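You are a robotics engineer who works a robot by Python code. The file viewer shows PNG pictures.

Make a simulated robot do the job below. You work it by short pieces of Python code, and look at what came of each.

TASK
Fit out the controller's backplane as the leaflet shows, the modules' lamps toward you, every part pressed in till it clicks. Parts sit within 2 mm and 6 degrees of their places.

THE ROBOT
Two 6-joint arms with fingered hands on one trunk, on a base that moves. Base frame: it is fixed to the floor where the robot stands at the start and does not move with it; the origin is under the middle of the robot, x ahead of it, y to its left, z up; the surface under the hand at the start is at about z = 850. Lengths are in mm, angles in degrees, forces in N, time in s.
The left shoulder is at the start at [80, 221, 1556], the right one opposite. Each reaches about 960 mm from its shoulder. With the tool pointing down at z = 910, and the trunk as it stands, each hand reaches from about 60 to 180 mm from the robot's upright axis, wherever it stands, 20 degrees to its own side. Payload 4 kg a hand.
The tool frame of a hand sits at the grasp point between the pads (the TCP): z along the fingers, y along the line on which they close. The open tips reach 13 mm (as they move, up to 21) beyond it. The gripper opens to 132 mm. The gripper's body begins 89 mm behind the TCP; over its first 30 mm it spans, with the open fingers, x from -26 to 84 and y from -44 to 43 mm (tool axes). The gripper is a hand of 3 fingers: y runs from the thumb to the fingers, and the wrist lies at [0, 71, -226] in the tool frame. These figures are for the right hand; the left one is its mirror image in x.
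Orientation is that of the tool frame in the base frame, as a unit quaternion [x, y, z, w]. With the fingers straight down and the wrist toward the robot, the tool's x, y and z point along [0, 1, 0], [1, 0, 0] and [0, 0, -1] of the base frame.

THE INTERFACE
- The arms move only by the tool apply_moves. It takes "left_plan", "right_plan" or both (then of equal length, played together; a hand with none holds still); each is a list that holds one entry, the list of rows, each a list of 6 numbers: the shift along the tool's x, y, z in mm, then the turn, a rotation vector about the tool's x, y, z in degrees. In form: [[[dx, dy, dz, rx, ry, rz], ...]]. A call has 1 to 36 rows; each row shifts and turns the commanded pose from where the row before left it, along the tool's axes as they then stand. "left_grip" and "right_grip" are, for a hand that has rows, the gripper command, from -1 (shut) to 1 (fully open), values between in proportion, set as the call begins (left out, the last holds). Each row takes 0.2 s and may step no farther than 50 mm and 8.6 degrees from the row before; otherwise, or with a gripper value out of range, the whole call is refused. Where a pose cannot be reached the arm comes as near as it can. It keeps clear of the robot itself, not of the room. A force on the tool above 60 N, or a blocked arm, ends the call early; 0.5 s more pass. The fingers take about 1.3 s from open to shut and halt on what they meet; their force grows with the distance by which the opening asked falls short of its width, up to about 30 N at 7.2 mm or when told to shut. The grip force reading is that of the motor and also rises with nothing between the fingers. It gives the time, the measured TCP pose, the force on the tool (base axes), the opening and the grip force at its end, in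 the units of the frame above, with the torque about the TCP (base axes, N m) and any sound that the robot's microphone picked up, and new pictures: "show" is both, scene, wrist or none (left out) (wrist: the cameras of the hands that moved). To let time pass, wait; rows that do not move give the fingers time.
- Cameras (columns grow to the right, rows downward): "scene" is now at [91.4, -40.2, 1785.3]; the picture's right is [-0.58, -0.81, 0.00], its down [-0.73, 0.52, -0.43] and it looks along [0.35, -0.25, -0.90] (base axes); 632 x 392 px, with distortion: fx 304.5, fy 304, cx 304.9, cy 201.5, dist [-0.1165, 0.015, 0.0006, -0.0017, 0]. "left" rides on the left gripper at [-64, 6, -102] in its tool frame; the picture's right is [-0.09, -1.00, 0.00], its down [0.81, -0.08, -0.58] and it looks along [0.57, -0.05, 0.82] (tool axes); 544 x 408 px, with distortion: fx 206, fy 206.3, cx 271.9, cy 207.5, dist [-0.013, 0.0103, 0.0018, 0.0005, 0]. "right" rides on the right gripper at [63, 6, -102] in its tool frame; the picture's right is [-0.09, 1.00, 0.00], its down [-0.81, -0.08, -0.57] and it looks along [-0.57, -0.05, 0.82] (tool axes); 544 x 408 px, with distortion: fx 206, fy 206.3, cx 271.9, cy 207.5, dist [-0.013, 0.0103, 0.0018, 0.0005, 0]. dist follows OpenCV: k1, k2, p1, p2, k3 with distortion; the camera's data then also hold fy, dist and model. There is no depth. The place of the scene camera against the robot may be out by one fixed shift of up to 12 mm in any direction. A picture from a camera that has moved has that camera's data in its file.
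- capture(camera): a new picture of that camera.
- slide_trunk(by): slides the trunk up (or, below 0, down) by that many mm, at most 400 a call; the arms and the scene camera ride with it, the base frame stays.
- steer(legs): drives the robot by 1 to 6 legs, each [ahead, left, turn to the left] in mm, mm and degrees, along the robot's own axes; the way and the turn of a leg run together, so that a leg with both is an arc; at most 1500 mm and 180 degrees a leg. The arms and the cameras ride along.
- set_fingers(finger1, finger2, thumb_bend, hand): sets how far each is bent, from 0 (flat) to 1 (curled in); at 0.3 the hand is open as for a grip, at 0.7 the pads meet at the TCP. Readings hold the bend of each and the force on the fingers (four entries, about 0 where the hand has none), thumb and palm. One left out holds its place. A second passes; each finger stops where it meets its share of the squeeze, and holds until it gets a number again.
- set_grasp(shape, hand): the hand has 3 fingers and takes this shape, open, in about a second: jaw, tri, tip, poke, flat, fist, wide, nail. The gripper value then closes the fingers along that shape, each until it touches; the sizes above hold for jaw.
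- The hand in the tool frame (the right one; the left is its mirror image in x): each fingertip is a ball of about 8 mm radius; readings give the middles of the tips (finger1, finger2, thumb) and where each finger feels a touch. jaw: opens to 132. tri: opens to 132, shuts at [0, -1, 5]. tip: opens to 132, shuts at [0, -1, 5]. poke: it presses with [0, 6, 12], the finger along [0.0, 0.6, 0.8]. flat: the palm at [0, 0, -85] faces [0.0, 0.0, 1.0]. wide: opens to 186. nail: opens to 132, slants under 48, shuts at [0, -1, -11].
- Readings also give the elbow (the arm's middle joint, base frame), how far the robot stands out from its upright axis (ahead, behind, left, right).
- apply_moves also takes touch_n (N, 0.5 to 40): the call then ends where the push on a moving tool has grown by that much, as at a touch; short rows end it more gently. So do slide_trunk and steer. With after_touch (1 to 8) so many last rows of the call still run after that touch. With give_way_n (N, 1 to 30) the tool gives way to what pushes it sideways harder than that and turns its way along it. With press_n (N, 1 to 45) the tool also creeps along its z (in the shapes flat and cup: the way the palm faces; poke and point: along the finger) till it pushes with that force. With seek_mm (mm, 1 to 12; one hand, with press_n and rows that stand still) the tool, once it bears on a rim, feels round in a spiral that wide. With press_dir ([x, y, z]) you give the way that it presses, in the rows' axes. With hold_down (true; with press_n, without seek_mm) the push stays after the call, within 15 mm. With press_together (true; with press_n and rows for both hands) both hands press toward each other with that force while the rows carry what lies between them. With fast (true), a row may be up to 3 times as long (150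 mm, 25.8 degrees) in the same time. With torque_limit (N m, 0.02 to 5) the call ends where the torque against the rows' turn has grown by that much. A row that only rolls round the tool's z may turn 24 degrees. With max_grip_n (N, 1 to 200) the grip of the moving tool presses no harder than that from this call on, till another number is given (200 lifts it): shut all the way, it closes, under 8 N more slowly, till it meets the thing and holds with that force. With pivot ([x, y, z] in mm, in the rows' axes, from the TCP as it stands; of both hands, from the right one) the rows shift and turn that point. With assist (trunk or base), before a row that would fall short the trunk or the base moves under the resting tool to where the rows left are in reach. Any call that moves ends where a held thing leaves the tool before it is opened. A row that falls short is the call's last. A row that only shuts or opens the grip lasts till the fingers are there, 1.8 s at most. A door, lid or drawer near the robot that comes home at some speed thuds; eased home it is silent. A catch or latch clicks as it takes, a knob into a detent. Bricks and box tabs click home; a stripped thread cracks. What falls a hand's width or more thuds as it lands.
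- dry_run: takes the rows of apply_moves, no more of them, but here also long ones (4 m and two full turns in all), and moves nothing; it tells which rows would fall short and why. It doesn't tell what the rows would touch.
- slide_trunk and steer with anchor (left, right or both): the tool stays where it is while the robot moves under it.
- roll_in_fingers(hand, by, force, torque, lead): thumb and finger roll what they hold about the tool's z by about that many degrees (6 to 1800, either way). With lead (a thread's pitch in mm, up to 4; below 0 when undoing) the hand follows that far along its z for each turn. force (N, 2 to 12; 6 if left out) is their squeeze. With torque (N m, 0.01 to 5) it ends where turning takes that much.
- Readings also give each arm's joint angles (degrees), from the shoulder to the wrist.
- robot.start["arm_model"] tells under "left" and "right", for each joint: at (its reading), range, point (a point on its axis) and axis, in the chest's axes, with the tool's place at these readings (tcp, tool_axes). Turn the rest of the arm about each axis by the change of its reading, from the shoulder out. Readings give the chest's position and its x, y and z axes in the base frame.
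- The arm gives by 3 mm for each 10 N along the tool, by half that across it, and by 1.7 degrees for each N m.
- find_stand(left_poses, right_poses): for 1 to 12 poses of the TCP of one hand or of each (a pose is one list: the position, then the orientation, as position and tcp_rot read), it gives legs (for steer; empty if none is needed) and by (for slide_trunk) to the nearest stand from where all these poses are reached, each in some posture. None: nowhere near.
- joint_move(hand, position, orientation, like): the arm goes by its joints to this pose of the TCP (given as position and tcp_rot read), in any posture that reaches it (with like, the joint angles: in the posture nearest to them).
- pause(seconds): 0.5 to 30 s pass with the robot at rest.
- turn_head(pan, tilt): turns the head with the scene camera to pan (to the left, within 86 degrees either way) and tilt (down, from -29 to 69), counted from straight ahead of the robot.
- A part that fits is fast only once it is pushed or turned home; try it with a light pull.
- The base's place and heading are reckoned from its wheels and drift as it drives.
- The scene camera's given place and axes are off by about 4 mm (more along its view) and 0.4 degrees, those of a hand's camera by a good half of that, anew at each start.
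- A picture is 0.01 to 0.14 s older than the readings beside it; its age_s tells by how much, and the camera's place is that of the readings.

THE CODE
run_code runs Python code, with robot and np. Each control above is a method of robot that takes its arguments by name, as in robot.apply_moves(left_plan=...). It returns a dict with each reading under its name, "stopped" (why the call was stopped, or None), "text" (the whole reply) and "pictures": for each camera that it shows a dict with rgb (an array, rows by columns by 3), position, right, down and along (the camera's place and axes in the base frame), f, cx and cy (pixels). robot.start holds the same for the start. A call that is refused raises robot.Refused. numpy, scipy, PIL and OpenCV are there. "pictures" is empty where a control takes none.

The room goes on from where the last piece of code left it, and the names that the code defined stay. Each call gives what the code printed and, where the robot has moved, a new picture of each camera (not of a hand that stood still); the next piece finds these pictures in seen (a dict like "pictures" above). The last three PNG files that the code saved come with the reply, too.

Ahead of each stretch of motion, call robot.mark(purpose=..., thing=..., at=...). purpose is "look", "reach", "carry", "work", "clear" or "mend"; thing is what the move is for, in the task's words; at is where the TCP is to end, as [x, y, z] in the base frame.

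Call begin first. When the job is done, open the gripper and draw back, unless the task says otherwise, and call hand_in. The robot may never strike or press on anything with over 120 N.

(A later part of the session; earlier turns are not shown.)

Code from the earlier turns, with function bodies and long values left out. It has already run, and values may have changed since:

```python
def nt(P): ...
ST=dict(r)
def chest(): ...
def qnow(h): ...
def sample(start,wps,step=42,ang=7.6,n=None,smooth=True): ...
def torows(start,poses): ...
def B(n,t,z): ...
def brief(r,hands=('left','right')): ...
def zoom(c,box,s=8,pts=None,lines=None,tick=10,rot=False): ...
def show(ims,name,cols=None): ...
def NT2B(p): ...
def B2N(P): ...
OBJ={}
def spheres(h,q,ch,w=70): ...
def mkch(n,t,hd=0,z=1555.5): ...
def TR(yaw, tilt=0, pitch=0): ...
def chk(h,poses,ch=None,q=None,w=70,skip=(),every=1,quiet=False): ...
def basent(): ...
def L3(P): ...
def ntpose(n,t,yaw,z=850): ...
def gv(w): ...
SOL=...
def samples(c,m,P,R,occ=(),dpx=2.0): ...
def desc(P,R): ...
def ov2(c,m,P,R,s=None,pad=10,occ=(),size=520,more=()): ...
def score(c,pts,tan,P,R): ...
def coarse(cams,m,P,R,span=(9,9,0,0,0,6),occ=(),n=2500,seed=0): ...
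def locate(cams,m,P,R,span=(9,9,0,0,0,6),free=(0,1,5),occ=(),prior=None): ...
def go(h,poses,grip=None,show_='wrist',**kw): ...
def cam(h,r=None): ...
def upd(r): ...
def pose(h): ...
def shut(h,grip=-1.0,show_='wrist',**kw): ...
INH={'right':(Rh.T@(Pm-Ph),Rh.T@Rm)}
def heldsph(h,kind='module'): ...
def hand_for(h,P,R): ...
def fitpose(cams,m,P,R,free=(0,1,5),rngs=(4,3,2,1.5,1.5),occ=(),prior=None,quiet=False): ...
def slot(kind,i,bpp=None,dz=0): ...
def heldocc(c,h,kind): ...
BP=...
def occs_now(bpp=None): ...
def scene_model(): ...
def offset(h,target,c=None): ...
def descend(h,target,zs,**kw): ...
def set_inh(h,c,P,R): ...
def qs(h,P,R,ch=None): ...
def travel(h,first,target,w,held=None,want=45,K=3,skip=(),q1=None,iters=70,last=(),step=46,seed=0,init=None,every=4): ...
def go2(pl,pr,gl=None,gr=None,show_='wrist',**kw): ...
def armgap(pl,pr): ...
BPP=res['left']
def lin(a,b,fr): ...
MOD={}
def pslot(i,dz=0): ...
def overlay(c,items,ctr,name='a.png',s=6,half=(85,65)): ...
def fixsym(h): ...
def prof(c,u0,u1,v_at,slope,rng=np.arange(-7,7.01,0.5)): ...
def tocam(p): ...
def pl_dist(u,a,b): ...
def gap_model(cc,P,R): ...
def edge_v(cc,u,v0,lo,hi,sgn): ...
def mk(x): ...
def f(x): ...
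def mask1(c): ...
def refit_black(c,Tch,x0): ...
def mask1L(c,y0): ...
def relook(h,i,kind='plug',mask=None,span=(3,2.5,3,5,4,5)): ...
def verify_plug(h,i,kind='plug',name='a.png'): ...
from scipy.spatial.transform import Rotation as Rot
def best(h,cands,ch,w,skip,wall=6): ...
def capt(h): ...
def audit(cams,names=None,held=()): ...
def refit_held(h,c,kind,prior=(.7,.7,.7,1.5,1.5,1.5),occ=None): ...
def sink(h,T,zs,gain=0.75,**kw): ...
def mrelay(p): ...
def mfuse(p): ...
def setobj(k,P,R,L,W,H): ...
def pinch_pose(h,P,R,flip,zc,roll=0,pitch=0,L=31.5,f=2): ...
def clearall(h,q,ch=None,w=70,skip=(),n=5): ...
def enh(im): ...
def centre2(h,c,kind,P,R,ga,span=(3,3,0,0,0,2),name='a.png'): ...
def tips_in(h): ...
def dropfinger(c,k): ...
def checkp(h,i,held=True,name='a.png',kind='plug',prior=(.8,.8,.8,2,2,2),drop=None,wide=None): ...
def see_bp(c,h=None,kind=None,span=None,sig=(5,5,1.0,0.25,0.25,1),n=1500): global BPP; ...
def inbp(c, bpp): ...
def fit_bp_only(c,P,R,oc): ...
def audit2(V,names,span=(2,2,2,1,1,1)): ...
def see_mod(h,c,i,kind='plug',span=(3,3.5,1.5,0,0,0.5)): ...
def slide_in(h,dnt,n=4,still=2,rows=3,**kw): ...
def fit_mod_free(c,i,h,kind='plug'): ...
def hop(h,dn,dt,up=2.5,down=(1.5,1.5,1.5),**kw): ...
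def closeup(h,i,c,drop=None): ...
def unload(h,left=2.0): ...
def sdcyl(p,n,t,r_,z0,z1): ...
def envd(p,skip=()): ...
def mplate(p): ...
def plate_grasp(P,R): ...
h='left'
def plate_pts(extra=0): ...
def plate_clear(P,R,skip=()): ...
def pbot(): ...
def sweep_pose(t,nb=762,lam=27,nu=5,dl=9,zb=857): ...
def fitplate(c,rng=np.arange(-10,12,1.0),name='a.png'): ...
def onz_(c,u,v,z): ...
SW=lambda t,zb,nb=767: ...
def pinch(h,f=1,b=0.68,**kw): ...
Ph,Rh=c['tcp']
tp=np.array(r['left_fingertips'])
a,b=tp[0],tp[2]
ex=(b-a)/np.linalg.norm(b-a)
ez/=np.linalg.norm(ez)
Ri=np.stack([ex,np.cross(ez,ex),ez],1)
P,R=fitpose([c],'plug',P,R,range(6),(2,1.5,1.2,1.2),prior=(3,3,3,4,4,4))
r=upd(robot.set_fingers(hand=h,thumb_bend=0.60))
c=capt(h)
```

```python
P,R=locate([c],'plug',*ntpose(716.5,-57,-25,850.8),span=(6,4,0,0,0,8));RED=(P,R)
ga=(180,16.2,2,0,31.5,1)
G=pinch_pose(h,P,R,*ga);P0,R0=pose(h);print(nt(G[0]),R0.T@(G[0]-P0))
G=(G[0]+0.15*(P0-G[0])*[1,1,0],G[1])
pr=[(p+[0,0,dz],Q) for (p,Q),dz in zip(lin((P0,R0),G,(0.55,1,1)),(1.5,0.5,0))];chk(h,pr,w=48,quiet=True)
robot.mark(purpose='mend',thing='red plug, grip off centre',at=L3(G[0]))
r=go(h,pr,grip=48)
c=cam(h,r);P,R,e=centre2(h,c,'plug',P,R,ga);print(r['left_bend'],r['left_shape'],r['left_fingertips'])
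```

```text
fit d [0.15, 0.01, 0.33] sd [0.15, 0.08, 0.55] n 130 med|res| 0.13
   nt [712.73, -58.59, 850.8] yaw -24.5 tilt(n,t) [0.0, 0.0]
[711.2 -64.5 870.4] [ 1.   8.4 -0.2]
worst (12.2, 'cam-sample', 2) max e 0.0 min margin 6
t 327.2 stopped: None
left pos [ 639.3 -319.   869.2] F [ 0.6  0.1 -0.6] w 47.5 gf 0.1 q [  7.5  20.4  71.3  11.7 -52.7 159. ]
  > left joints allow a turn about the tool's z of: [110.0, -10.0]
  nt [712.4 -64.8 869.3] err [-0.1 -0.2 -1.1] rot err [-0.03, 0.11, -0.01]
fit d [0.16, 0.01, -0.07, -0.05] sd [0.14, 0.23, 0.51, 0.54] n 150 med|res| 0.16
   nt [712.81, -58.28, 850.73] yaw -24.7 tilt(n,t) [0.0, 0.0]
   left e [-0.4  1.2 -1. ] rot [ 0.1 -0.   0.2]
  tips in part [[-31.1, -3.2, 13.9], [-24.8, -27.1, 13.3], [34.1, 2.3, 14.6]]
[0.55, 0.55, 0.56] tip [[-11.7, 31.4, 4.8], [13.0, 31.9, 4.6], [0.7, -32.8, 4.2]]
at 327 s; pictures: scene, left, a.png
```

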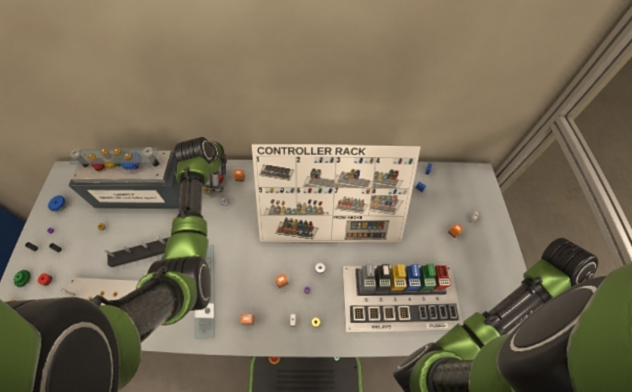

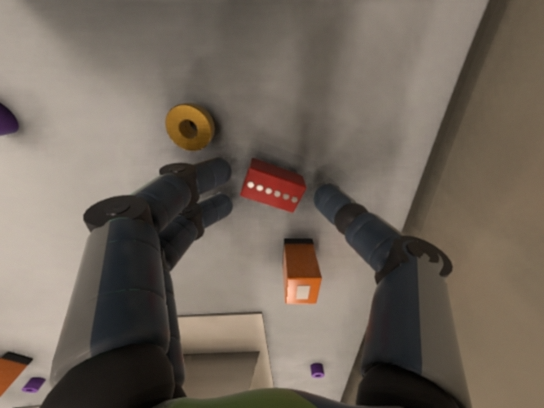

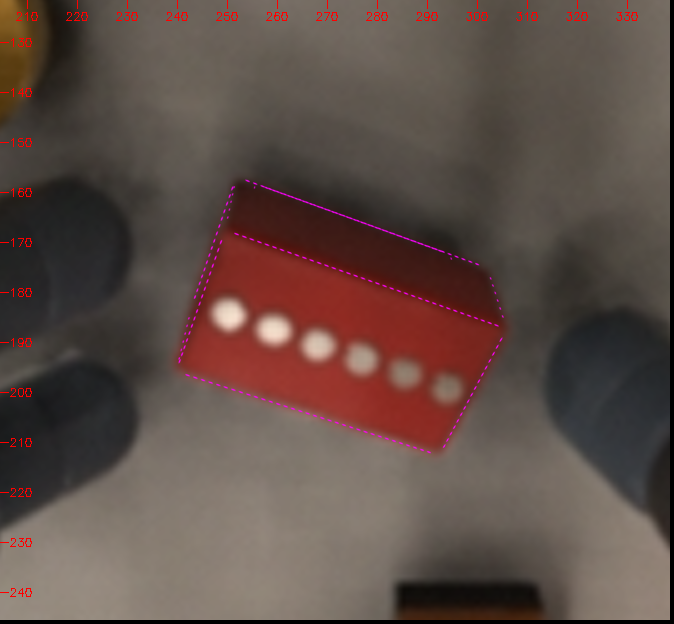

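```python
robot.mark(purpose='reach',thing='red plug',at=L3(pose(h)[0]))
r=shut(h,gv(18));print(r['left_touch'],r['left_bend'])
def fit_pinched(h,c,kind,P,R,drop=1,span=(3,3,2,8,8,8),name='a.png',n=5000,occ=()):
    cc=dropfinger(dict(c),drop) if drop is not None else c
    P,R=coarse([cc],kind,P,R,span,occ=occ,n=n);P,R=fitpose([cc],kind,P,R,range(6),(2,1.5,1.2,1.2),prior=(2,2,2,4,4,4),occ=occ);print(desc(P,R));set_inh(h,c,P,R);tips_in(h)
    if name: show([enh(ov2(cc,kind,P,R,pad=25,size=800))],name)
    return P,R
c=cam(h,r);P,R=fit_pinched(h,c,'plug',P,R)
```

```text
t 328.6 stopped: None
left pos [ 639.2 -318.9  869. ] F [ 0.   0.  -0.7] w 22.8 gf 24.9 q [  7.5  20.4  71.3  11.7 -52.6 159. ]
  > left joints allow a turn about the tool's z of: [110.0, -10.0]
  tips [[-11.8, 26.6, 5.8], [12.0, 0.2, -2.4], [-0.1, -12.4, 1.1]] ff [20.0, 1.4, 0.0, 0.1, 20.6, 0.1] T [-0.02, 0.04, 0.04] nt [712.2 -64.8 869.1]
[[-10.0, 22.9, 4.6], [4.8, -1.0, -2.2], [-1.9, -8.0, 2.0]] [0.58, 0.75, 0.64]
fit d [0.85, 0.37, 0.84, -0.1, 0.38, -0.25] sd [0.78, 0.38, 0.83, 0.56, 2.27, 1.03] n 130 med|res| 0.09
nt [708.02, -59.05, 851.68] yaw -27.2 tilt(n,t) [-6.8, 5.0]
  inh [-4.4  5.2 17.6]
  tips in part [[-20.7, -0.5, 15.0], [12.7, -15.1, 17.5], [20.3, 0.6, 13.7]] touch [[-16.4, -1.1, 15.5], [11.6, -7.9, 17.8], [15.5, 0.9, 13.5]] [20.0, 1.4, 0.0, 0.1, 20.6, 0.1]
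at 329 s; pictures: scene, left, a.png
```

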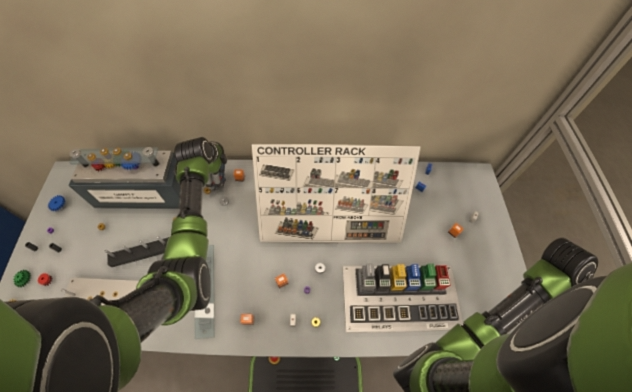

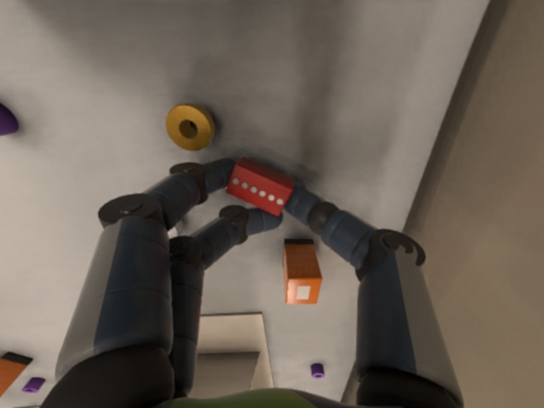

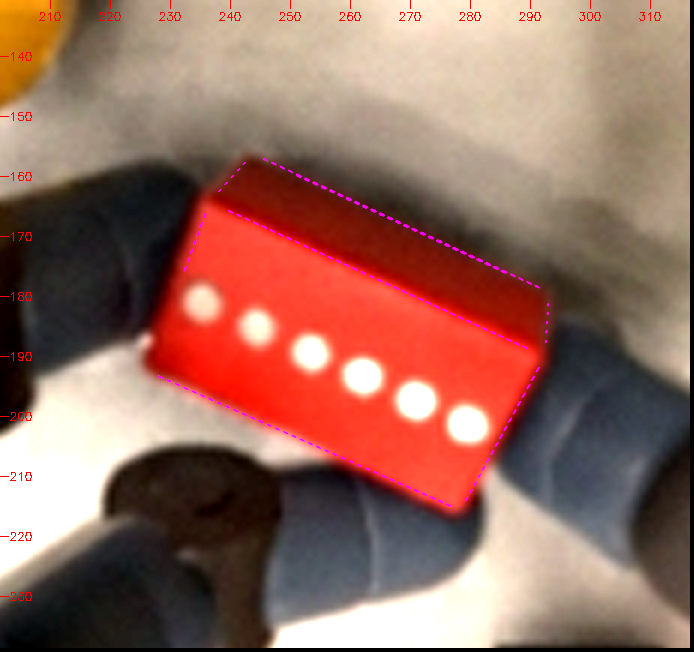

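```python
fixsym(h);print(INH[h],ST['left_finger forces']);print(BP)
bn=basent();print(bn)
for z in (1460,1420,1380):
  ch=mkch(bn[0],bn[1],bn[2],z)
  for dz in (36,0):
    G=hand_for(h,*pslot(6,dz));q=qs(h,*G,ch);print(z,dz,nt(G[0]),B2N(G[1][:,2]).round(2),[x.round() for x in q],[clearall(h,x,ch,w=40,n=4) for x in q])
print([nt(slot('r',i)[0]) for i in range(1,5)],[nt(slot('f',i)[0]) for i in range(1,5)])
```

```text
(array([-4.4,  5.2, 17.6]), array([[-0.3,  0.9, -0.1],
       [ 0.9,  0.3,  0.1],
       [ 0.1, -0.1, -1. ]])) [20.0, 1.4, 0.0, 0.1, 20.6, 0.1]
{'pl_L': np.float64(178.21637584961437), 'pl_W': np.float64(318.5178135107673), 'pl_x': np.float64(-42.000363325839174), 'pl_y': np.float64(-0.009417351006750046), 'pl_h': np.float64(5.103129172747949), 'ms_L': np.float64(75.32035249397323), 'ms_W': np.float64(249.4666378605441), 'ms_h': np.float64(15.114347154814482), 'rs_L': np.float64(43.44022293949257), 'rs_W': np.float64(293.6017501961371), 'rs_y': np.float64(0.008525416773556725), 'm_L': np.float64(62.88344486016588), 'm_W': np.float64(36.88637765442281), 'm_w': np.float64(3.0031439817517462), 'm_h': np.float64(26.494246642146475), 'm_p': 40, 'r_x': np.float64(-87.07231173890499), 'r_y': np.float64(125.06832633772522), 'r_p': 40, 'r_L': np.float64(34.711553281908934), 'r_W': np.float64(28.926714498242855), 'r_w': np.float64(3.421270389774842), 'r_h': np.float64(22.129245531123427), 'f_y': np.float64(-44.90553444188259), 'f_p': 28, 'f_L': np.float64(34.54285487687722), 'f_W': np.float64(18.688722286586806), 'f_w': np.float64(3.085586369839042), 'f_h': np.float64(24.472517319314743)}
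[  55.6 -344.9    0.4]
1460 36 [ 395.6 -712.3  970.5] [-0.1  0.1 -1. ] [array([-71.,  53.,  32., -33., -90., -92.])] [['finger-pgreen 29', 'finger-red 32', 'finger-green 36', 'finger-pblue 63']]
1460 0 [ 395.8 -712.2  934.5] [-0.1  0.1 -1. ] [] []
1420 36 [ 395.6 -712.3  970.5] [-0.1  0.1 -1. ] [array([-71.,  52.,  42., -33., -97., -97.])] [['finger-pgreen 29', 'finger-red 32', 'finger-green 36', 'finger-pblue 63']]
1420 0 [ 395.8 -712.2  934.5] [-0.1  0.1 -1. ] [array([-71.,  53.,  33., -33., -91., -93.])] [['finger-red 0', 'finger-green 16', 'finger-pgreen 23', 'finger-bpl 41']]
1380 36 [ 395.6 -712.3  970.5] [-0.1  0.1 -1. ] [array([ -71.,   52.,   48.,  -34., -102., -100.])] [['finger-pgreen 29', 'finger-red 32', 'finger-green 36', 'finger-pblue 63']]
1380 0 [ 395.8 -712.2  934.5] [-0.1  0.1 -1. ] [array([-71.,  52.,  43., -34., -97., -97.])] [['finger-red 0', 'finger-green 16', 'finger-pgreen 23', 'finger-bpl 41']]
[array([ 291.4, -483.4,  867. ]), array([ 291.3, -523.4,  866.9]), array([ 291.3, -563.4,  866.8]), array([ 291.3, -603.4,  866.7])] [array([ 291.3, -653.4,  866.6]), array([ 291.3, -681.4,  866.5]), array([ 291.2, -709.4,  866.5]), array([ 291.2, -737.4,  866.4])]
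at 329 s; pictures: none, as the robot has not moved
```

```python
T=hand_for(h,*pslot(6,36+55));P0,R0=pose(h);print(qs(h,*T))
held=heldsph(h,'plug');print(held)
first=[(P0+[0,0,20],R0),(P0+NT2B(np.array([-15,-3,60.])),R0)]
pr=travel(h,first,T,w=30,held=held,want=50,K=4,iters=90,every=2)
print(armgap(pr,[pose('right')]))
```

```text
[array([-69.7,  51.9,  44.2, -33.8, -98.6, -98.6])]
[[-5.8  6.9  3.7 19. ]]
path cost 554 clear [39, 51, 50, 51, 55, 53, 53, 64, 60, 54, 50, 50, 55, 59, 61, 63, 65, 67, 69, 72, 83, 93, 99, 99, 99, 94, 79, 68]
0 [703.3 -66.6 912.5] [  7.2  19.5  80.   10.4 -60.3 161.2] e0.0 31 cam-sample
2 [712.5 -88.3 987.7] [  3.6  19.7  91.3   9.7 -68.7 153.3] e0.0 51 finger-wall
4 [ 721.8 -116.8 1055.2] [ -1.1  21.   99.6   8.6 -75.2 142.5] e0.0 52 hand-board
6 [ 721.7 -147.3 1109.7] [ -6.3  21.9 106.1   6.3 -81.2 131.2] e0.0 56 finger-board
8 [ 716.4 -179.4 1148.5] [-12.1  22.7 110.3   2.2 -86.7 119.7] e0.0 52 finger-board
10 [ 708.7 -213.6 1173.9] [-18.3  23.1 112.4  -3.2 -91.5 107.9] e0.0 57 finger-board
12 [ 699.2 -250.3 1190.8] [-24.7  23.2 112.9  -9.4 -95.7  96.2] e0.0 64 finger-board
14 [ 687.9 -289.6 1202.4] [-31.   23.3 112.4 -16.1 -99.3  84.4] e0.0 56 finger-board
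16 [ 674.3 -331.1 1209.8] [ -37.2   23.3  111.2  -23.1 -102.4   72.6] e0.0 51 finger-board
18 [ 658.4 -374.1 1213.1] [ -43.1   23.3  109.3  -30.  -104.9   60.7] e0.0 50 finger-board
20 [ 641.  -417.4 1212.5] [ -48.6   23.3  107.   -36.6 -106.7   48.7] e0.0 54 finger-board
22 [ 623.2 -460.6 1207.9] [ -53.4   23.5  104.2  -42.7 -107.7   36.3] e0.0 59 finger-board
24 [ 606.1 -503.6 1198.6] [ -57.4   24.1  100.9  -47.8 -107.9   23.7] e0.0 61 finger-board
26 [ 590.5 -546.4 1185.1] [ -60.6   25.2   97.   -51.5 -107.4   10.6] e0.0 63 finger-board
28 [ 576.4 -588.6 1168.4] [ -62.9   27.1   92.6  -53.5 -106.1   -2.7] e0.0 66 finger-board
30 [ 562.8 -628.7 1150.3] [ -64.5   29.7   87.8  -53.8 -104.4  -16.4] e0.0 69 finger-board
32 [ 548.2 -664.3 1131.7] [ -65.4   32.9   82.5  -52.7 -102.5  -30.2] e0.0 72 finger-board
34 [ 531.1 -693.5 1113.2] [ -66.    36.5   76.8  -50.5 -100.6  -43.9] e0.0 84 finger-board
36 [ 510.4 -714.8 1094.3] [-66.5  40.2  70.5 -47.6 -99.  -57.4] e0.0 97 finger-board
38 [ 483.8 -726.2 1073.6] [-67.2  43.7  63.7 -44.1 -98.  -70.1] e0.0 111 finger-board
40 [ 451.3 -727.8 1051.8] [-68.   47.2  56.2 -40.2 -97.8 -81.9] e0.0 111 finger-pgreen
42 [ 414.4 -719.5 1032.7] [-69.1  50.4  48.2 -35.9 -98.2 -93.1] e0.0 88 finger-pgreen
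43 [ 395.4 -712.4 1025.5] [-69.7  51.9  44.2 -33.8 -98.6 -98.6] e0.0 74 finger-pgreen
worst (30.6, 'cam-sample', 0) max e 0.0 min margin 2
rows 44
[356, 352, 348, 344, 338, 332, 325, 318, 309, 300, 290, 280, 270, 260, 250, 240, 231, 222, 213, 205, 197, 189, 179, 168, 158, 149, 140, 133, 126, 121, 114, 106, 98, 91, 85, 80, 75, 70, 64, 55, 46, 36, 26, 16]
at 329 s; pictures: none, as the robot has not moved
```

```python
def gapq(ql,qr,ch=None,wl=30,wr=30):
    ch=ch or chest();a,ra,na=spheres('left',ql,ch,wl);b,rb,nb=spheres('right',qr,ch,wr)
    D=np.linalg.norm(a[:,None]-b[None],axis=2)-ra[:,None]-rb[None];i,j=np.unravel_index(D.argmin(),D.shape);return round(D[i,j]),na[i],nb[j],a[i].round(),b[j].round()
print(gapq(qs(h,*T)[0],qnow('right')))
ch=mkch(bn[0],bn[1],bn[2],1405);print(gapq(qs(h,*hand_for(h,*pslot(6,0)),ch)[0],qnow('right'),ch))
```

```text
(18, 'wrist', 'fore', array([ 344., -756., 1244.]), array([ 290., -810., 1172.]))
(-10, 'wrist', 'fore', array([ 344., -754., 1153.]), array([ 302., -808., 1119.]))
at 329 s; pictures: none, as the robot has not moved
```

```python
qL=qs(h,*hand_for(h,*pslot(6,0)),ch)[0];qL2=qs(h,*hand_for(h,*pslot(6,36)),ch)[0]
print(qnow('right'),[ (a,b.round()) for a,b in zip(spheres('right',qnow('right'),chest())[2],spheres('right',qnow('right'),chest())[0])][:16])
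for (n,t,z,yw) in ((235,-945,935,45),(200,-930,935,35),(170,-920,935,30),(140,-900,935,20),(200,-950,935,35),(250,-960,935,45)):
    G=(B(n,t,z),TR(yw));q=qs('right',*G,ch)
    if q: print(n,t,z,yw,q[0].round(),gapq(qL,q[0],ch)[:3],gapq(qL2,q[0],ch)[:3],clearall('right',q[0],ch,w=30,n=2))
```

```text
[  56.7   -5.7  119.3  -38.3  -98.  -117.2] [('upper', array([ 131., -569., 1346.])), ('upper', array([ 131., -569., 1233.])), ('upper', array([ 131., -569., 1139.])), ('elbow', array([ 131., -569., 1082.])), ('fore', array([ 168., -624., 1103.])), ('fore', array([ 195., -665., 1118.])), ('fore', array([ 218., -701., 1131.])), ('fore', array([ 236., -728., 1142.])), ('fore', array([ 254., -756., 1152.])), ('fore', array([ 272., -783., 1162.])), ('fore', array([ 290., -810., 1172.])), ('wrist', array([ 329., -838., 1172.])), ('wrist', array([ 312., -843., 1185.])), ('wrist', array([ 295., -848., 1197.])), ('flange', array([ 298., -861., 1158.])), ('flange', array([ 283., -878., 1131.]))]
235 -945 935 45 [  67.    0.  118.  -37.  -99. -124.] (31, 'wrist', 'fore') (38, 'fore', 'upper') ['finger-fence 60', 'hand-fence 65']
200 -930 935 35 [  71.   -2.  121.  -40. -103. -120.] (39, 'fore', 'upper') (40, 'fore', 'upper') ['finger-table 72', 'finger-fence 82']
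170 -920 935 30 [  75.   -4.  123.  -40. -103. -119.] (40, 'fore', 'upper') (41, 'fore', 'upper') ['finger-table 72', 'hand-fence 93']
140 -900 935 20 [  79.   -6.  125.  -42. -107. -115.] (38, 'fore', 'upper') (38, 'fore', 'upper') ['finger-table 76', 'hand-fence 115']
200 -950 935 35 [  72.    1.  118.  -39. -102. -120.] (39, 'fore', 'upper') (40, 'fore', 'upper') ['finger-fence 62', 'hand-fence 62']
250 -960 935 45 [  66.    3.  115.  -38.  -99. -123.] (33, 'wrist', 'fore') (37, 'fore', 'upper') ['finger-fence 45', 'hand-fence 50']
at 329 s; pictures: none, as the robot has not moved
```

```python
init=[[0,8,105,10,-85,130],[-15,2,120,-5,-105,75],[-38,8,115,-25,-108,15],[-60,30,85,-40,-105,-48]]
pr=travel(h,first,T,w=30,held=held,want=50,init=init,iters=90,every=2)
Rt_=(B(200,-930,990),TR(35));pR=sample(pose('right'),[Rt_],n=8)
print(armgap(pr,pR))
```

```text
path cost 525 clear [39, 51, 48, 51, 57, 63, 60, 55, 55, 50, 50, 53, 54, 55, 59, 63, 67, 69, 71, 73, 75, 77, 81, 88, 76, 66, 64, 68]
0 [703.1 -66.6 912.8] [  7.2  19.4  80.1  10.4 -60.4 161.2] e0.0 31 cam-sample
2 [713.8 -83.  987. ] [  4.   19.9  90.9   9.6 -68.6 152.6] e0.0 50 finger-wall
4 [ 724.  -105.8 1052.4] [ -0.1  20.9  99.1   8.8 -74.5 141.1] e0.0 51 finger-wall
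6 [ 723.5 -132.1 1104.7] [ -4.8  20.8 106.3   6.8 -79.4 129.3] e0.0 60 hand-board
8 [ 714.5 -161.4 1142.4] [ -9.9  19.5 112.6   3.8 -82.9 117.2] e0.0 62 finger-board
10 [ 700.  -192.8 1168.4] [-15.5  17.2 117.8  -0.1 -85.5 104.9] e0.0 54 finger-board
12 [ 682.1 -225.7 1187. ] [-21.2  14.5 122.   -4.3 -87.6  92.3] e0.0 53 finger-board
14 [ 662.4 -260.  1199.4] [-26.9  11.8 125.2  -8.6 -89.6  79.6] e0.0 50 finger-board
16 [ 642.2 -295.5 1204. ] [-32.2   9.3 127.2 -12.5 -91.6  66.9] e0.0 52 finger-board
18 [ 622.8 -332.5 1200.9] [-37.    7.5 127.9 -15.8 -94.1  54.1] e0.0 54 finger-board
20 [ 604.3 -370.5 1189.7] [-41.2   6.4 127.4 -18.6 -96.8  41.3] e0.0 55 finger-board
22 [ 586.5 -409.1 1172.2] [-45.    6.2 125.6 -21.  -99.5  28.5] e0.0 60 finger-board
24 [ 569.2 -448.1 1151.4] [ -48.4    6.9  122.7  -23.4 -101.7   15.4] e0.0 65 finger-board
26 [ 552.9 -487.4 1130.4] [ -51.5    8.6  118.8  -25.9 -103.2    2.1] e0.0 68 finger-board
28 [ 537.7 -526.9 1111.2] [ -54.3   11.3  113.9  -28.8 -103.9  -11.6] e0.0 71 finger-board
30 [ 523.2 -565.7 1092.8] [ -56.9   14.9  107.9  -31.5 -103.9  -25.3] e0.0 73 finger-board
32 [ 508.3 -603.1 1074.8] [ -59.2   19.4  100.7  -33.9 -103.3  -38.8] e0.0 76 finger-board
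34 [ 491.9 -638.  1056.8] [ -61.5   24.7   91.9  -35.5 -102.5  -51.9] e0.0 80 finger-board
36 [ 472.4 -668.5 1039.9] [ -63.6   30.8   81.6  -36.2 -101.5  -64.3] e0.0 88 finger-board
38 [ 449.3 -692.4 1027.1] [ -65.7   37.5   69.9  -35.9 -100.5  -76. ] e0.0 78 finger-pgreen
40 [ 422.9 -706.9 1021.9] [-67.7  44.5  57.6 -35.  -99.7 -87.5] e0.0 74 finger-pgreen
42 [ 395.4 -712.4 1025.5] [-69.7  51.9  44.2 -33.8 -98.6 -98.6] e0.0 74 finger-pgreen
worst (30.7, 'cam-sample', 0) max e 0.0 min margin 5
rows 43
[358, 355, 354, 352, 350, 346, 342, 338, 329, 321, 313, 305, 299, 294, 290, 287, 286, 283, 276, 271, 265, 259, 251, 241, 231, 221, 210, 200, 190, 182, 173, 165, 158, 152, 143, 133, 124, 117, 112, 97, 83, 69, 57]
at 329 s; pictures: none, as the robot has not moved
```

```python
ok=robot.dry_run(left_plan=[torows(pose(h),pr[:30])]);print('every row is in reach' in ok['text'])
robot.mark(purpose='carry',thing='red plug',at=L3(hand_for(h,*pslot(6))[0]))
n1=24;pR=sample(pose('right'),[Rt_],n=12);pR=[pose('right')]*(n1-12)+pR
r=go2(pr[:n1],pR,show_='none');print(r['left_finger forces'])
if not r['stopped'] and r['left_finger forces'][0]>10:
    r=go(h,pr[n1:]);print(r['left_finger forces'])
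```

```text
True
t 334.8 stopped: None
left pos [ 381.2 -610.8 1160.9] F [-0.8 -0.3  0. ] w 20.7 gf 12.2 q [ -47.2    5.8  124.8  -22.2 -100.4   22.5]
right pos [-151.6 -938.7  990. ] F [ 0.3 -0.2  0.2] w 29.5 gf 0.2 q [  69.3   -2.   120.8  -39.6 -103.5 -119. ]
  > left joints allow a turn about the tool's z of: [200.0, -130.0]
  > right joints allow a turn about the tool's z of: [20.0, -50.0]
   left nt [ 577.  -430.6 1160.9] err [-0.8 -2.  -1.1]
   right nt [ 199.7 -929.6  990. ] err [-0.3  0.4  0. ]
[10.6, 0.1, 0.1, 0.0, 10.8, 0.1]
t 339.2 stopped: None
left pos [ 110.6 -803.2 1022.7] F [ 0.3 -0.4  0.5] w 20.7 gf 12.3 q [-69.9  49.8  47.9 -34.2 -99.8 -99.4]
  > left joints allow a turn about the tool's z of: [70.0, -20.0]
  nt [ 395.2 -708.  1024. ] err [-0.2  4.4 -1.4] rot err [0.11, -0.18, -0.12]
[9.7, 0.1, 0.0, 0.0, 9.5, 0.0]
at 339 s; pictures: scene, right, left
```

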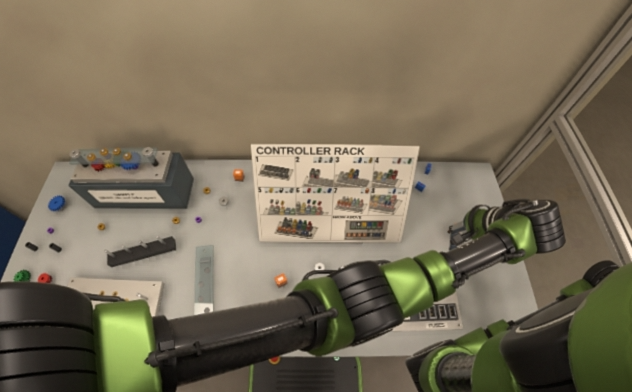

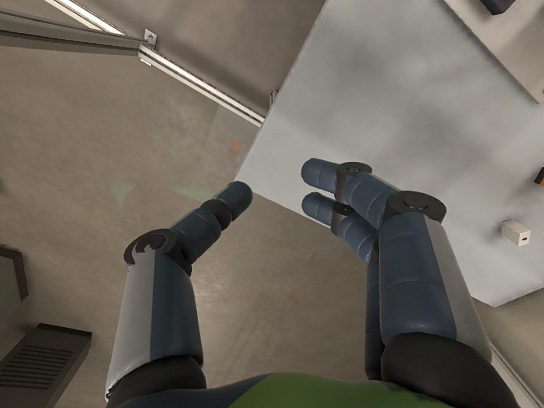

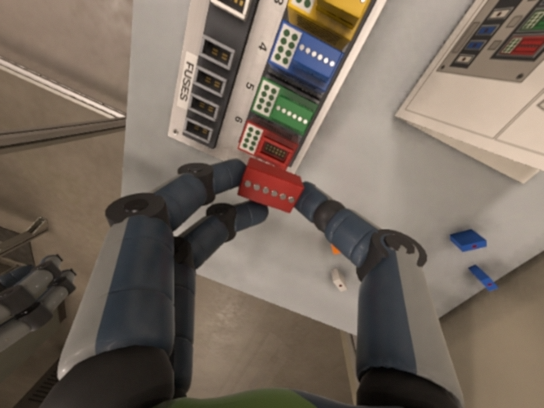

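```python
c=cam(h,r);o=heldocc(c,h,'plug');print(r['left_fingertips'],r['left_touch'],r['left_bend'])
P,R=fit_pinched(h,c,'plug',o[1],o[2],span=(7,3,3,12,10,8),n=9000)
```

```text
[[-11.9, 23.2, 5.1], [11.0, 9.0, 2.4], [-0.6, -18.3, 3.9]] [[-9.7, 18.3, 5.5], None, [-1.7, -13.0, 3.6]] [0.61, 0.7, 0.64]
fit d [0.79, -0.49, 0.92, -0.24, -0.53, -0.24] sd [0.6, 0.3, 0.72, 0.57, 1.62, 0.82] n 136 med|res| 0.16
nt [389.58, -702.71, 1005.96] yaw -176.9 tilt(n,t) [4.7, -0.3]
  inh [-4.9  1.5 18.9]
  tips in part [[22.0, -0.2, 15.1], [2.1, 18.3, 15.6], [-21.1, -0.2, 13.9]] touch [[16.7, 0.6, 14.4], None, [-15.7, 0.2, 14.5]] [9.7, 0.1, 0.0, 0.0, 9.5, 0.0]
at 339 s; pictures: a.png
```

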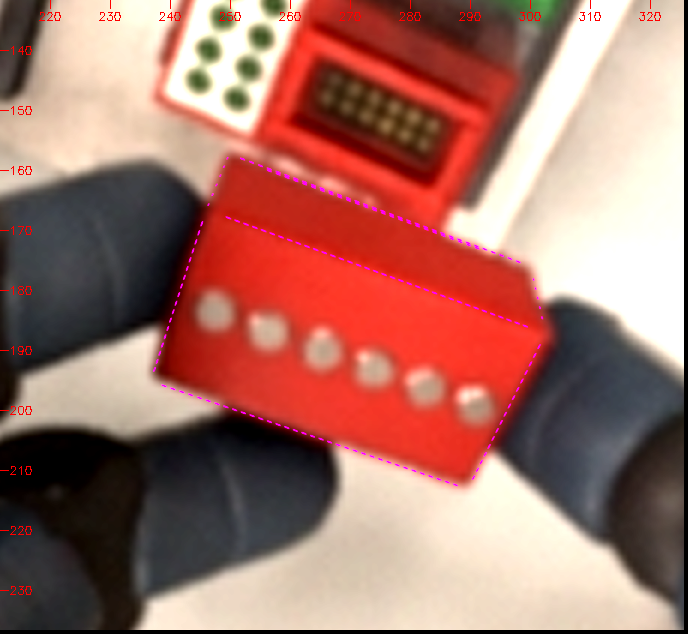

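```python
fixsym(h)
MOD.pop(6,None);others=see_mod(h,c,6,span=(4,6,2,0,0,0.7));offset(h,pslot(6),c)
for dz in (45,0):
    G=hand_for(h,*pslot(6,dz));q=qs(h,*G);print(dz,nt(G[0]),[x.round() for x in q],[gapq(x,qnow('right'))[:3] for x in q])
overlay(c,[('module',*MOD[6],others,(0,255,0)),(scene_model(),*BPP,others[:1],(255,0,255))],pslot(6)[0],s=5,half=(110,90))
```

```text
fit d [0.16, -0.11, 0.01, -0.11, -0.15, -0.04] sd [0.09, 0.1, 0.26, 0.12, 0.09, 0.05] n 1856 med|res| 0.17
  bp nt [378.02, -609.69, 851.28] yaw -0.1 tilt(n,t) [-0.1, 0.1]
fit d [-0.01, -0.04, 0.06, 0.03, 0.02, -0.03] sd [0.35, 0.26, 0.46, 0.25, 0.35, 0.4] n 189 med|res| 0.11
  part - seat: d [-3.04, -6.82, 88.09] rot [-0.46, -4.8, 3.14]
45 [ 390.4 -715.   981.4] [array([-72.,  49.,  41., -38., -91., -95.])] [(28, 'wrist', 'fore')]
0 [ 390.5 -715.1  936.4] [array([-72.,  53.,  25., -38., -82., -88.])] [(29, 'fore', 'upper')]
at 339 s; pictures: a.png
```

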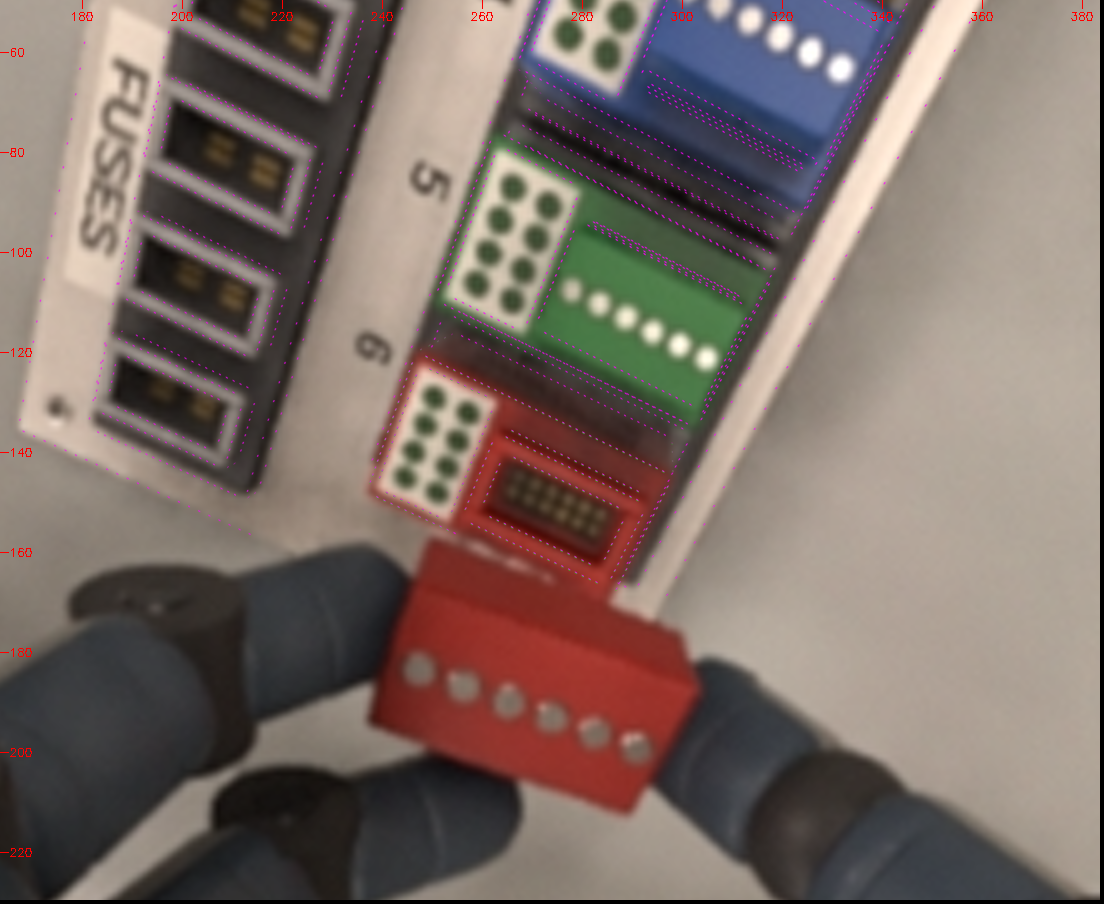

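```python
r=upd(robot.slide_trunk(by=-45));brief(r);print(chest()[0],r['left_finger forces'])
offset(h,pslot(6))
r=descend(h,pslot(6),[38,33,30,30,30],grip=14)
print(r['left_finger forces'],r['left_fingertips'])
c=checkp(h,6,drop=1,wide=(6,3,3,8,9,6))
```

```text
t 340.3 stopped: None
left pos [ 109.8 -803.4  979.1] F [ 0.4  0.  -0.5] w 20.7 gf 11.5 q [-69.9  49.9  47.4 -34.2 -99.6 -99.2]
right pos [-152.7 -939.3  945.2] F [0.2 0.8 0.3] w 29.5 gf 0.1 q [  69.2   -2.3  121.1  -39.6 -103.4 -118.9]
[ -77.6 -346.9 1418.3] [9.6, 0.0, 0.1, 0.1, 9.6, 0.0]
  part - seat: d [-1.89, -6.28, 43.18] rot [-0.44, -4.88, 3.19]
t 342.3 stopped: None
left pos [ 104.1 -808.2  965.5] F [ 0.1  0.8 -0.3] w 19.1 gf 20.9 q [-72.1  48.   48.1 -38.4 -96.  -98.5]
  > left joints allow a turn about the tool's z of: [70.0, -30.0]
  nt [ 390.7 -714.2  965.5] err [ 0.3  0.8 -0.8] rot err [0.11, -0.07, 0.07]
[17.2, 0.0, 0.1, 0.1, 17.2, 0.0] [[-12.3, 23.0, 5.2], [11.7, 2.7, -1.1], [0.2, -17.3, 4.4]]
  inh [-6.1  4.2 17.7]
  held shift (np.float64(0.0), 0)
fit d [-0.21, -0.02, -0.05, 0.03, 1.01, 0.2] sd [0.39, 0.24, 0.5, 0.53, 1.17, 0.76] n 137 med|res| 0.20
  inh [-6.1  4.  17.7]
fit d [-0.0, 0.08, 0.14, 0.09, 0.03, 0.01] sd [0.09, 0.09, 0.21, 0.09, 0.07, 0.05] n 1788 med|res| 0.11
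  bp nt [377.87, -610.0, 850.56] yaw -0.1 tilt(n,t) [0.0, -0.1]
fit d [-0.09, 0.02, 0.1, -0.02, 0.01, -0.07] sd [0.32, 0.25, 0.43, 0.24, 0.35, 0.36] n 175 med|res| 0.10
   seen - seat (n,t,z): [-2.44, 1.73, 31.61] [0.54, 1.44, -3.2]
  tips in part [[19.6, 0.7, 13.1], [-7.4, 17.3, 17.8], [-22.6, -0.3, 12.7]] touch [[16.0, 2.5, 12.9], None, [-16.5, -0.1, 13.1]] [17.2, 0.0, 0.1, 0.1, 17.2, 0.0]
at 342 s; pictures: scene, right, left, a.png
```

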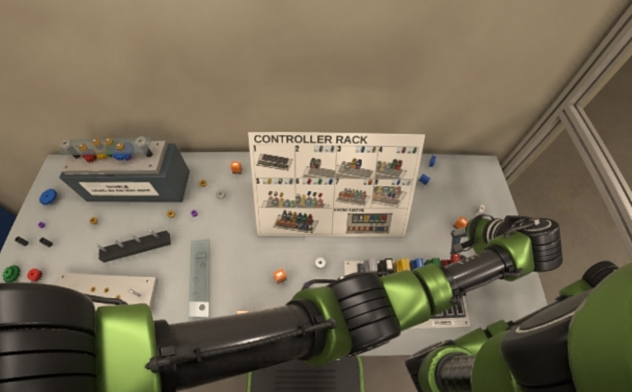

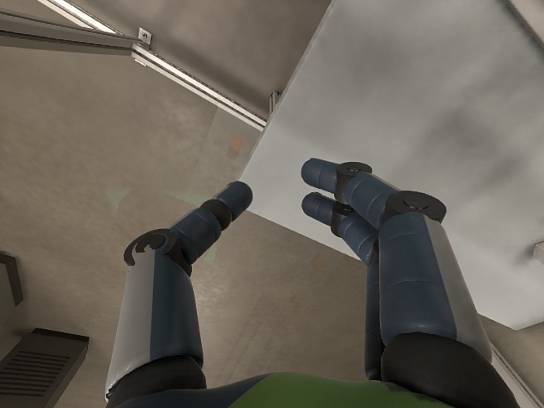

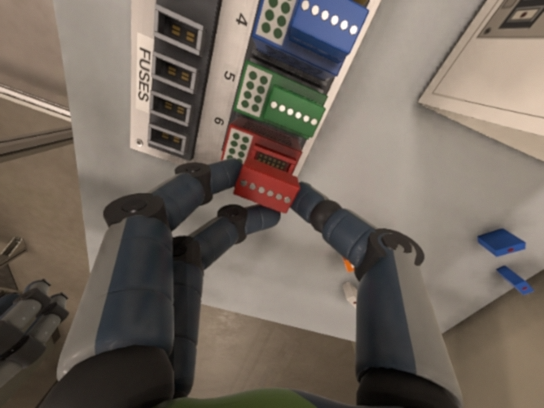

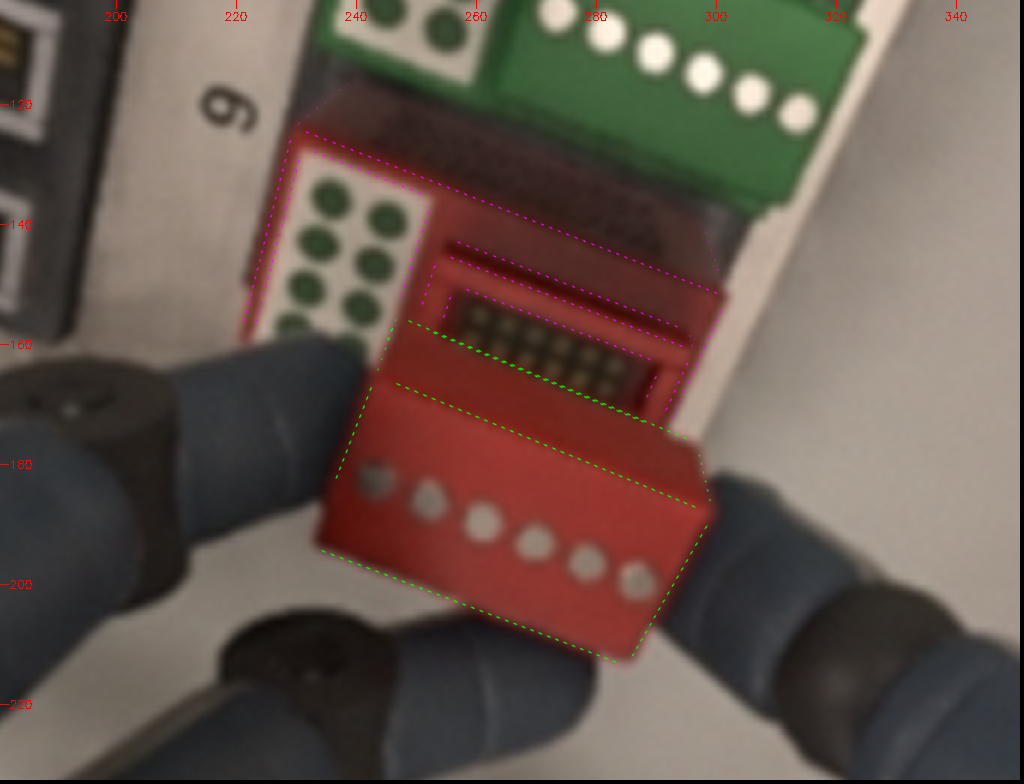

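```python
def pinch_fit(h,c,kind,ref,f=1,prior=(.6,.6,.45,2,2,2),occ=None,drop=True,quiet=False):
    # ref: where the two pinching tips sit in the part's frame; the picture then refines the pose
    Ph,Rh=c['tcp'];tp=c['tips'][[f-1,2]];p,Ri=INH[h];ref=np.array(ref,float)
    a=Ri@(ref[0]-ref[1]);b=tp[0]-tp[1];a/=np.linalg.norm(a);b/=np.linalg.norm(b);w=np.cross(a,b)
    Ri=Rot.from_rotvec(w*0.6).as_matrix()@Ri;p=tp.mean(0)-Ri@ref.mean(0)
    cc=dropfinger(dict(c),2-f) if drop else c;occ=occs_now() if occ is None else occ
    P0,R0=Ph+Rh@p,Rh@Ri;best=None;m=SOL[kind]
    for dx in np.arange(-2,2.1,0.5):
        for dy in (-1.2,-0.6,0,0.6,1.2):
            P=P0+R0@[dx,dy,0];s=score(cc,*samples(cc,m,P,R0,occ,2.5),P,R0)
            if best is None or s>best[0]: best=(s,P,dx,dy)
    print('  from tips, shift',best[2:])
    P,R=fitpose([cc],kind,best[1],R0,range(6),(2,1.5,1.2,1.2),prior=prior,occ=occ,quiet=quiet);set_inh(h,c,P,R);tips_in(h);return P,R
REF=[[21.3,0.2,14.8],[-21.3,0.2,14.0]]
P,R=pinch_fit(h,c,'plug',REF);offset(h,pslot(6),c)
overlay(dropfinger(dict(c),1),[('plug',P,R,(),(0,255,0))],P+[0,0,12],s=10,half=(50,40))
```

```text
from tips, shift (np.float64(1.0), 0.6)
fit d [-0.01, -0.13, 0.12, -0.2, 0.12, 0.03] sd [0.4, 0.22, 0.39, 0.51, 1.25, 0.77] n 127 med|res| 0.15
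  inh [-5.3  3.6 19.1]
  tips in part [[20.1, -0.1, 14.6], [-6.8, 16.8, 19.2], [-22.1, -0.5, 13.9]] touch [[16.5, 1.6, 14.4], None, [-16.1, -0.4, 14.3]] [17.2, 0.0, 0.1, 0.1, 17.2, 0.0]
  part - seat: d [1.92, -1.2, 30.19] rot [-0.76, -0.99, -2.37]
at 342 s; pictures: a.png
```

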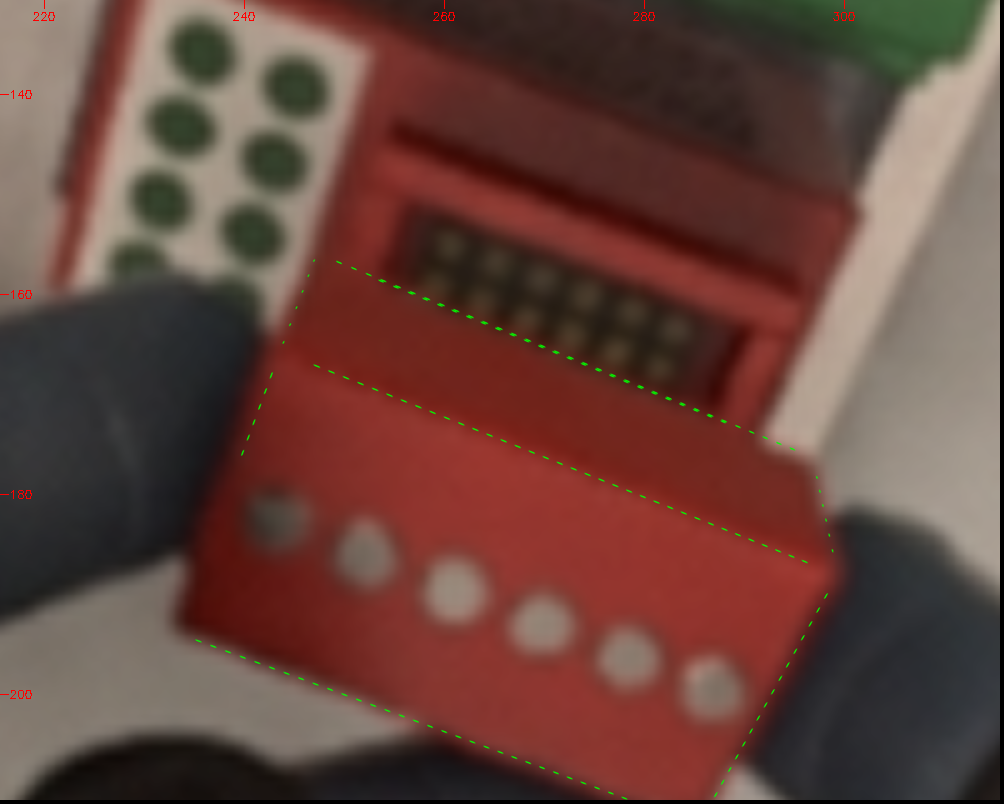

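```python
r=descend(h,pslot(6),[25,17,12.5,11.5])
def checkq(h,i,kind='plug',f=1):
    c=cam(h,r);others=see_mod(h,c,i,kind);P,R=pinch_fit(h,c,kind,REF,f);d=offset(h,pslot(i),c)
    overlay(dropfinger(dict(c),2-f),[(kind,P,R,occs_now(),(0,255,0)),('module',*MOD[i],others,(255,0,255))],P+[0,0,8],s=8,half=(60,48));return c
c=checkq(h,6)
```

```text
t 343.4 stopped: None
left pos [ 105.8 -808.9  946.2] F [ 0.4  0.5 -0.4] w 19.1 gf 21.0 q [-72.1  48.6  43.8 -39.  -94.  -94. ]
  > left joints allow a turn about the tool's z of: [70.0, -20.0]
  nt [ 392.8 -714.5  946.9] err [ 0.3  0.4 -0. ] rot err [0.33, -0.09, -0.17]
fit d [0.04, 0.1, 0.31, 0.08, -0.06, 0.03] sd [0.09, 0.08, 0.2, 0.08, 0.07, 0.04] n 1838 med|res| 0.13
  bp nt [378.03, -609.8, 850.56] yaw -0.1 tilt(n,t) [-0.1, -0.1]
fit d [-0.06, 0.02, 0.04, -0.08, -0.01, -0.11] sd [0.31, 0.25, 0.41, 0.24, 0.35, 0.35] n 166 med|res| 0.20
  from tips, shift (np.float64(1.0), 0.6)
fit d [-0.08, -0.04, 0.08, 0.11, -0.05, -0.15] sd [0.41, 0.22, 0.39, 0.47, 1.27, 0.71] n 129 med|res| 0.09
  inh [-5.2  3.5 19.1]
  tips in part [[20.2, -0.2, 14.7], [-6.6, 16.8, 19.2], [-22.0, -0.5, 14.0]] touch [[16.7, 0.7, 14.4], None, [-15.5, -1.0, 14.9]] [17.2, 0.0, 0.1, 0.1, 17.2, 0.0]
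  part - seat: d [-0.48, -0.23, 11.46] rot [-0.29, -0.02, 0.07]
at 343 s; pictures: scene, left, a.png
```

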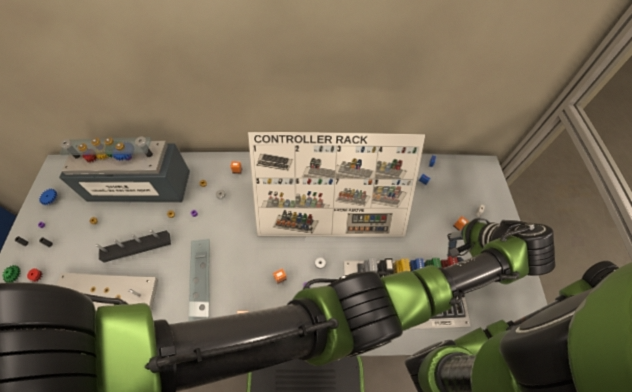

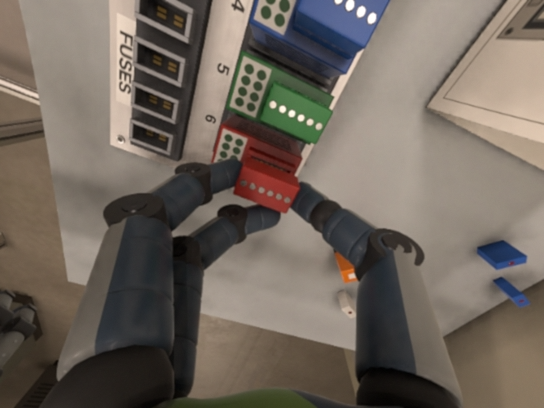

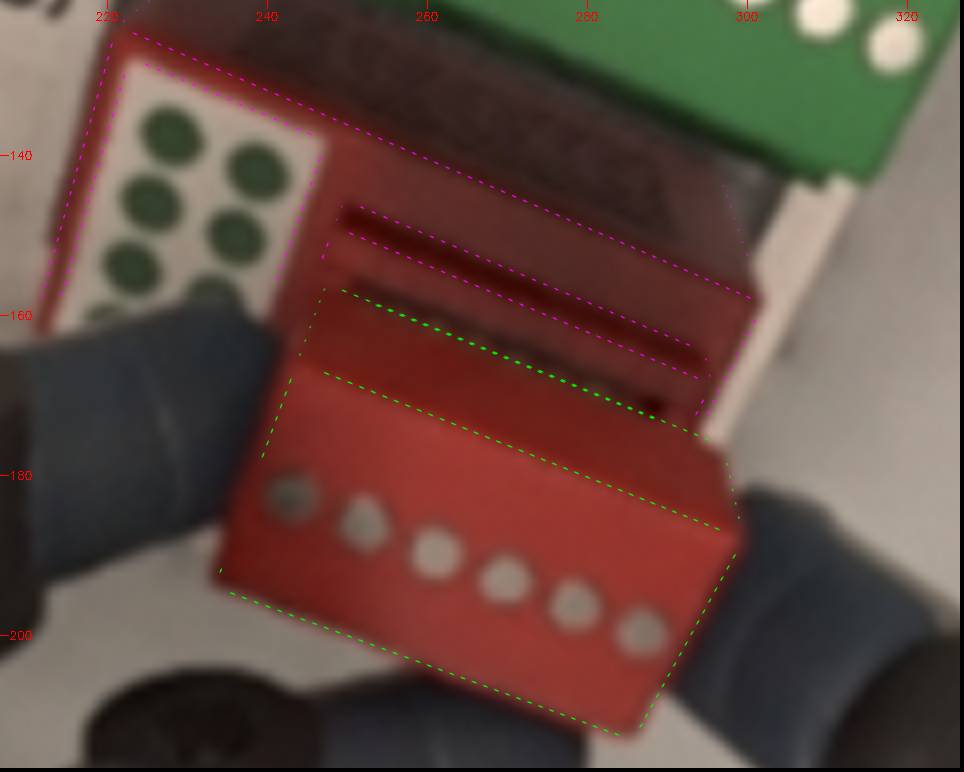

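```python
r=sink(h,pslot(6),[10.5,9,7.5,6,4.5,3,1.5,0],gain=0.6,touch_n=5)
print(B2N(np.array(r['left_force'])),r['left_wrist_torque']);c=checkq(h,6)
```

```text
t 345.7 stopped: stopped in row 8 (left hand): the force on the tool changed by as much as was asked; the commanded pose now lies on the row's line, as far along as the tool got
left pos [ 105.8 -809.6  938.6] F [-0.8 -0.5  0.6] w 19.7 gf 23.8 q [-72.1  48.4  43.  -38.7 -92.8 -93.1]
  > left joints allow a turn about the tool's z of: [70.0, -20.0]
  > stopped in row 8 (left hand): the force on the tool changed by as much as was asked; the commanded pose now lies on the row's line, as far along as the tool got
  nt [ 392.6 -715.5  939.4] err [ 0.1 -1.   3.9] rot err [-0.21, 0.18, -0.05]
[-0.6 -0.8  0.6] [0.03, 0.02, 0.0]
fit d [0.08, 0.13, 0.47, 0.15, -0.08, 0.02] sd [0.09, 0.07, 0.18, 0.07, 0.06, 0.04] n 1864 med|res| 0.12
  bp nt [378.62, -609.84, 850.84] yaw -0.3 tilt(n,t) [-0.1, -0.2]
fit d [-0.07, 0.07, 0.04, -0.1, -0.01, -0.1] sd [0.31, 0.25, 0.39, 0.24, 0.35, 0.33] n 169 med|res| 0.23
  from tips, shift (np.float64(0.0), 0)
fit d [-0.22, -0.25, 0.18, -0.59, 0.74, -0.47] sd [0.4, 0.38, 0.38, 0.83, 1.07, 0.72] n 114 med|res| 0.21
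  inh [-5.2  2.9 18.9]
  tips in part [[21.6, 0.8, 14.9], [-7.6, 16.1, 19.8], [-21.6, -0.2, 13.5]] touch [[16.6, 0.5, 14.0], None, [-15.0, -0.6, 14.2]] [19.7, 0.3, 0.1, 0.0, 20.1, 0.0]
  part - seat: d [-0.52, 0.79, 3.93] rot [-0.37, 0.47, 0.92]
at 346 s; pictures: scene, left, a.png
```

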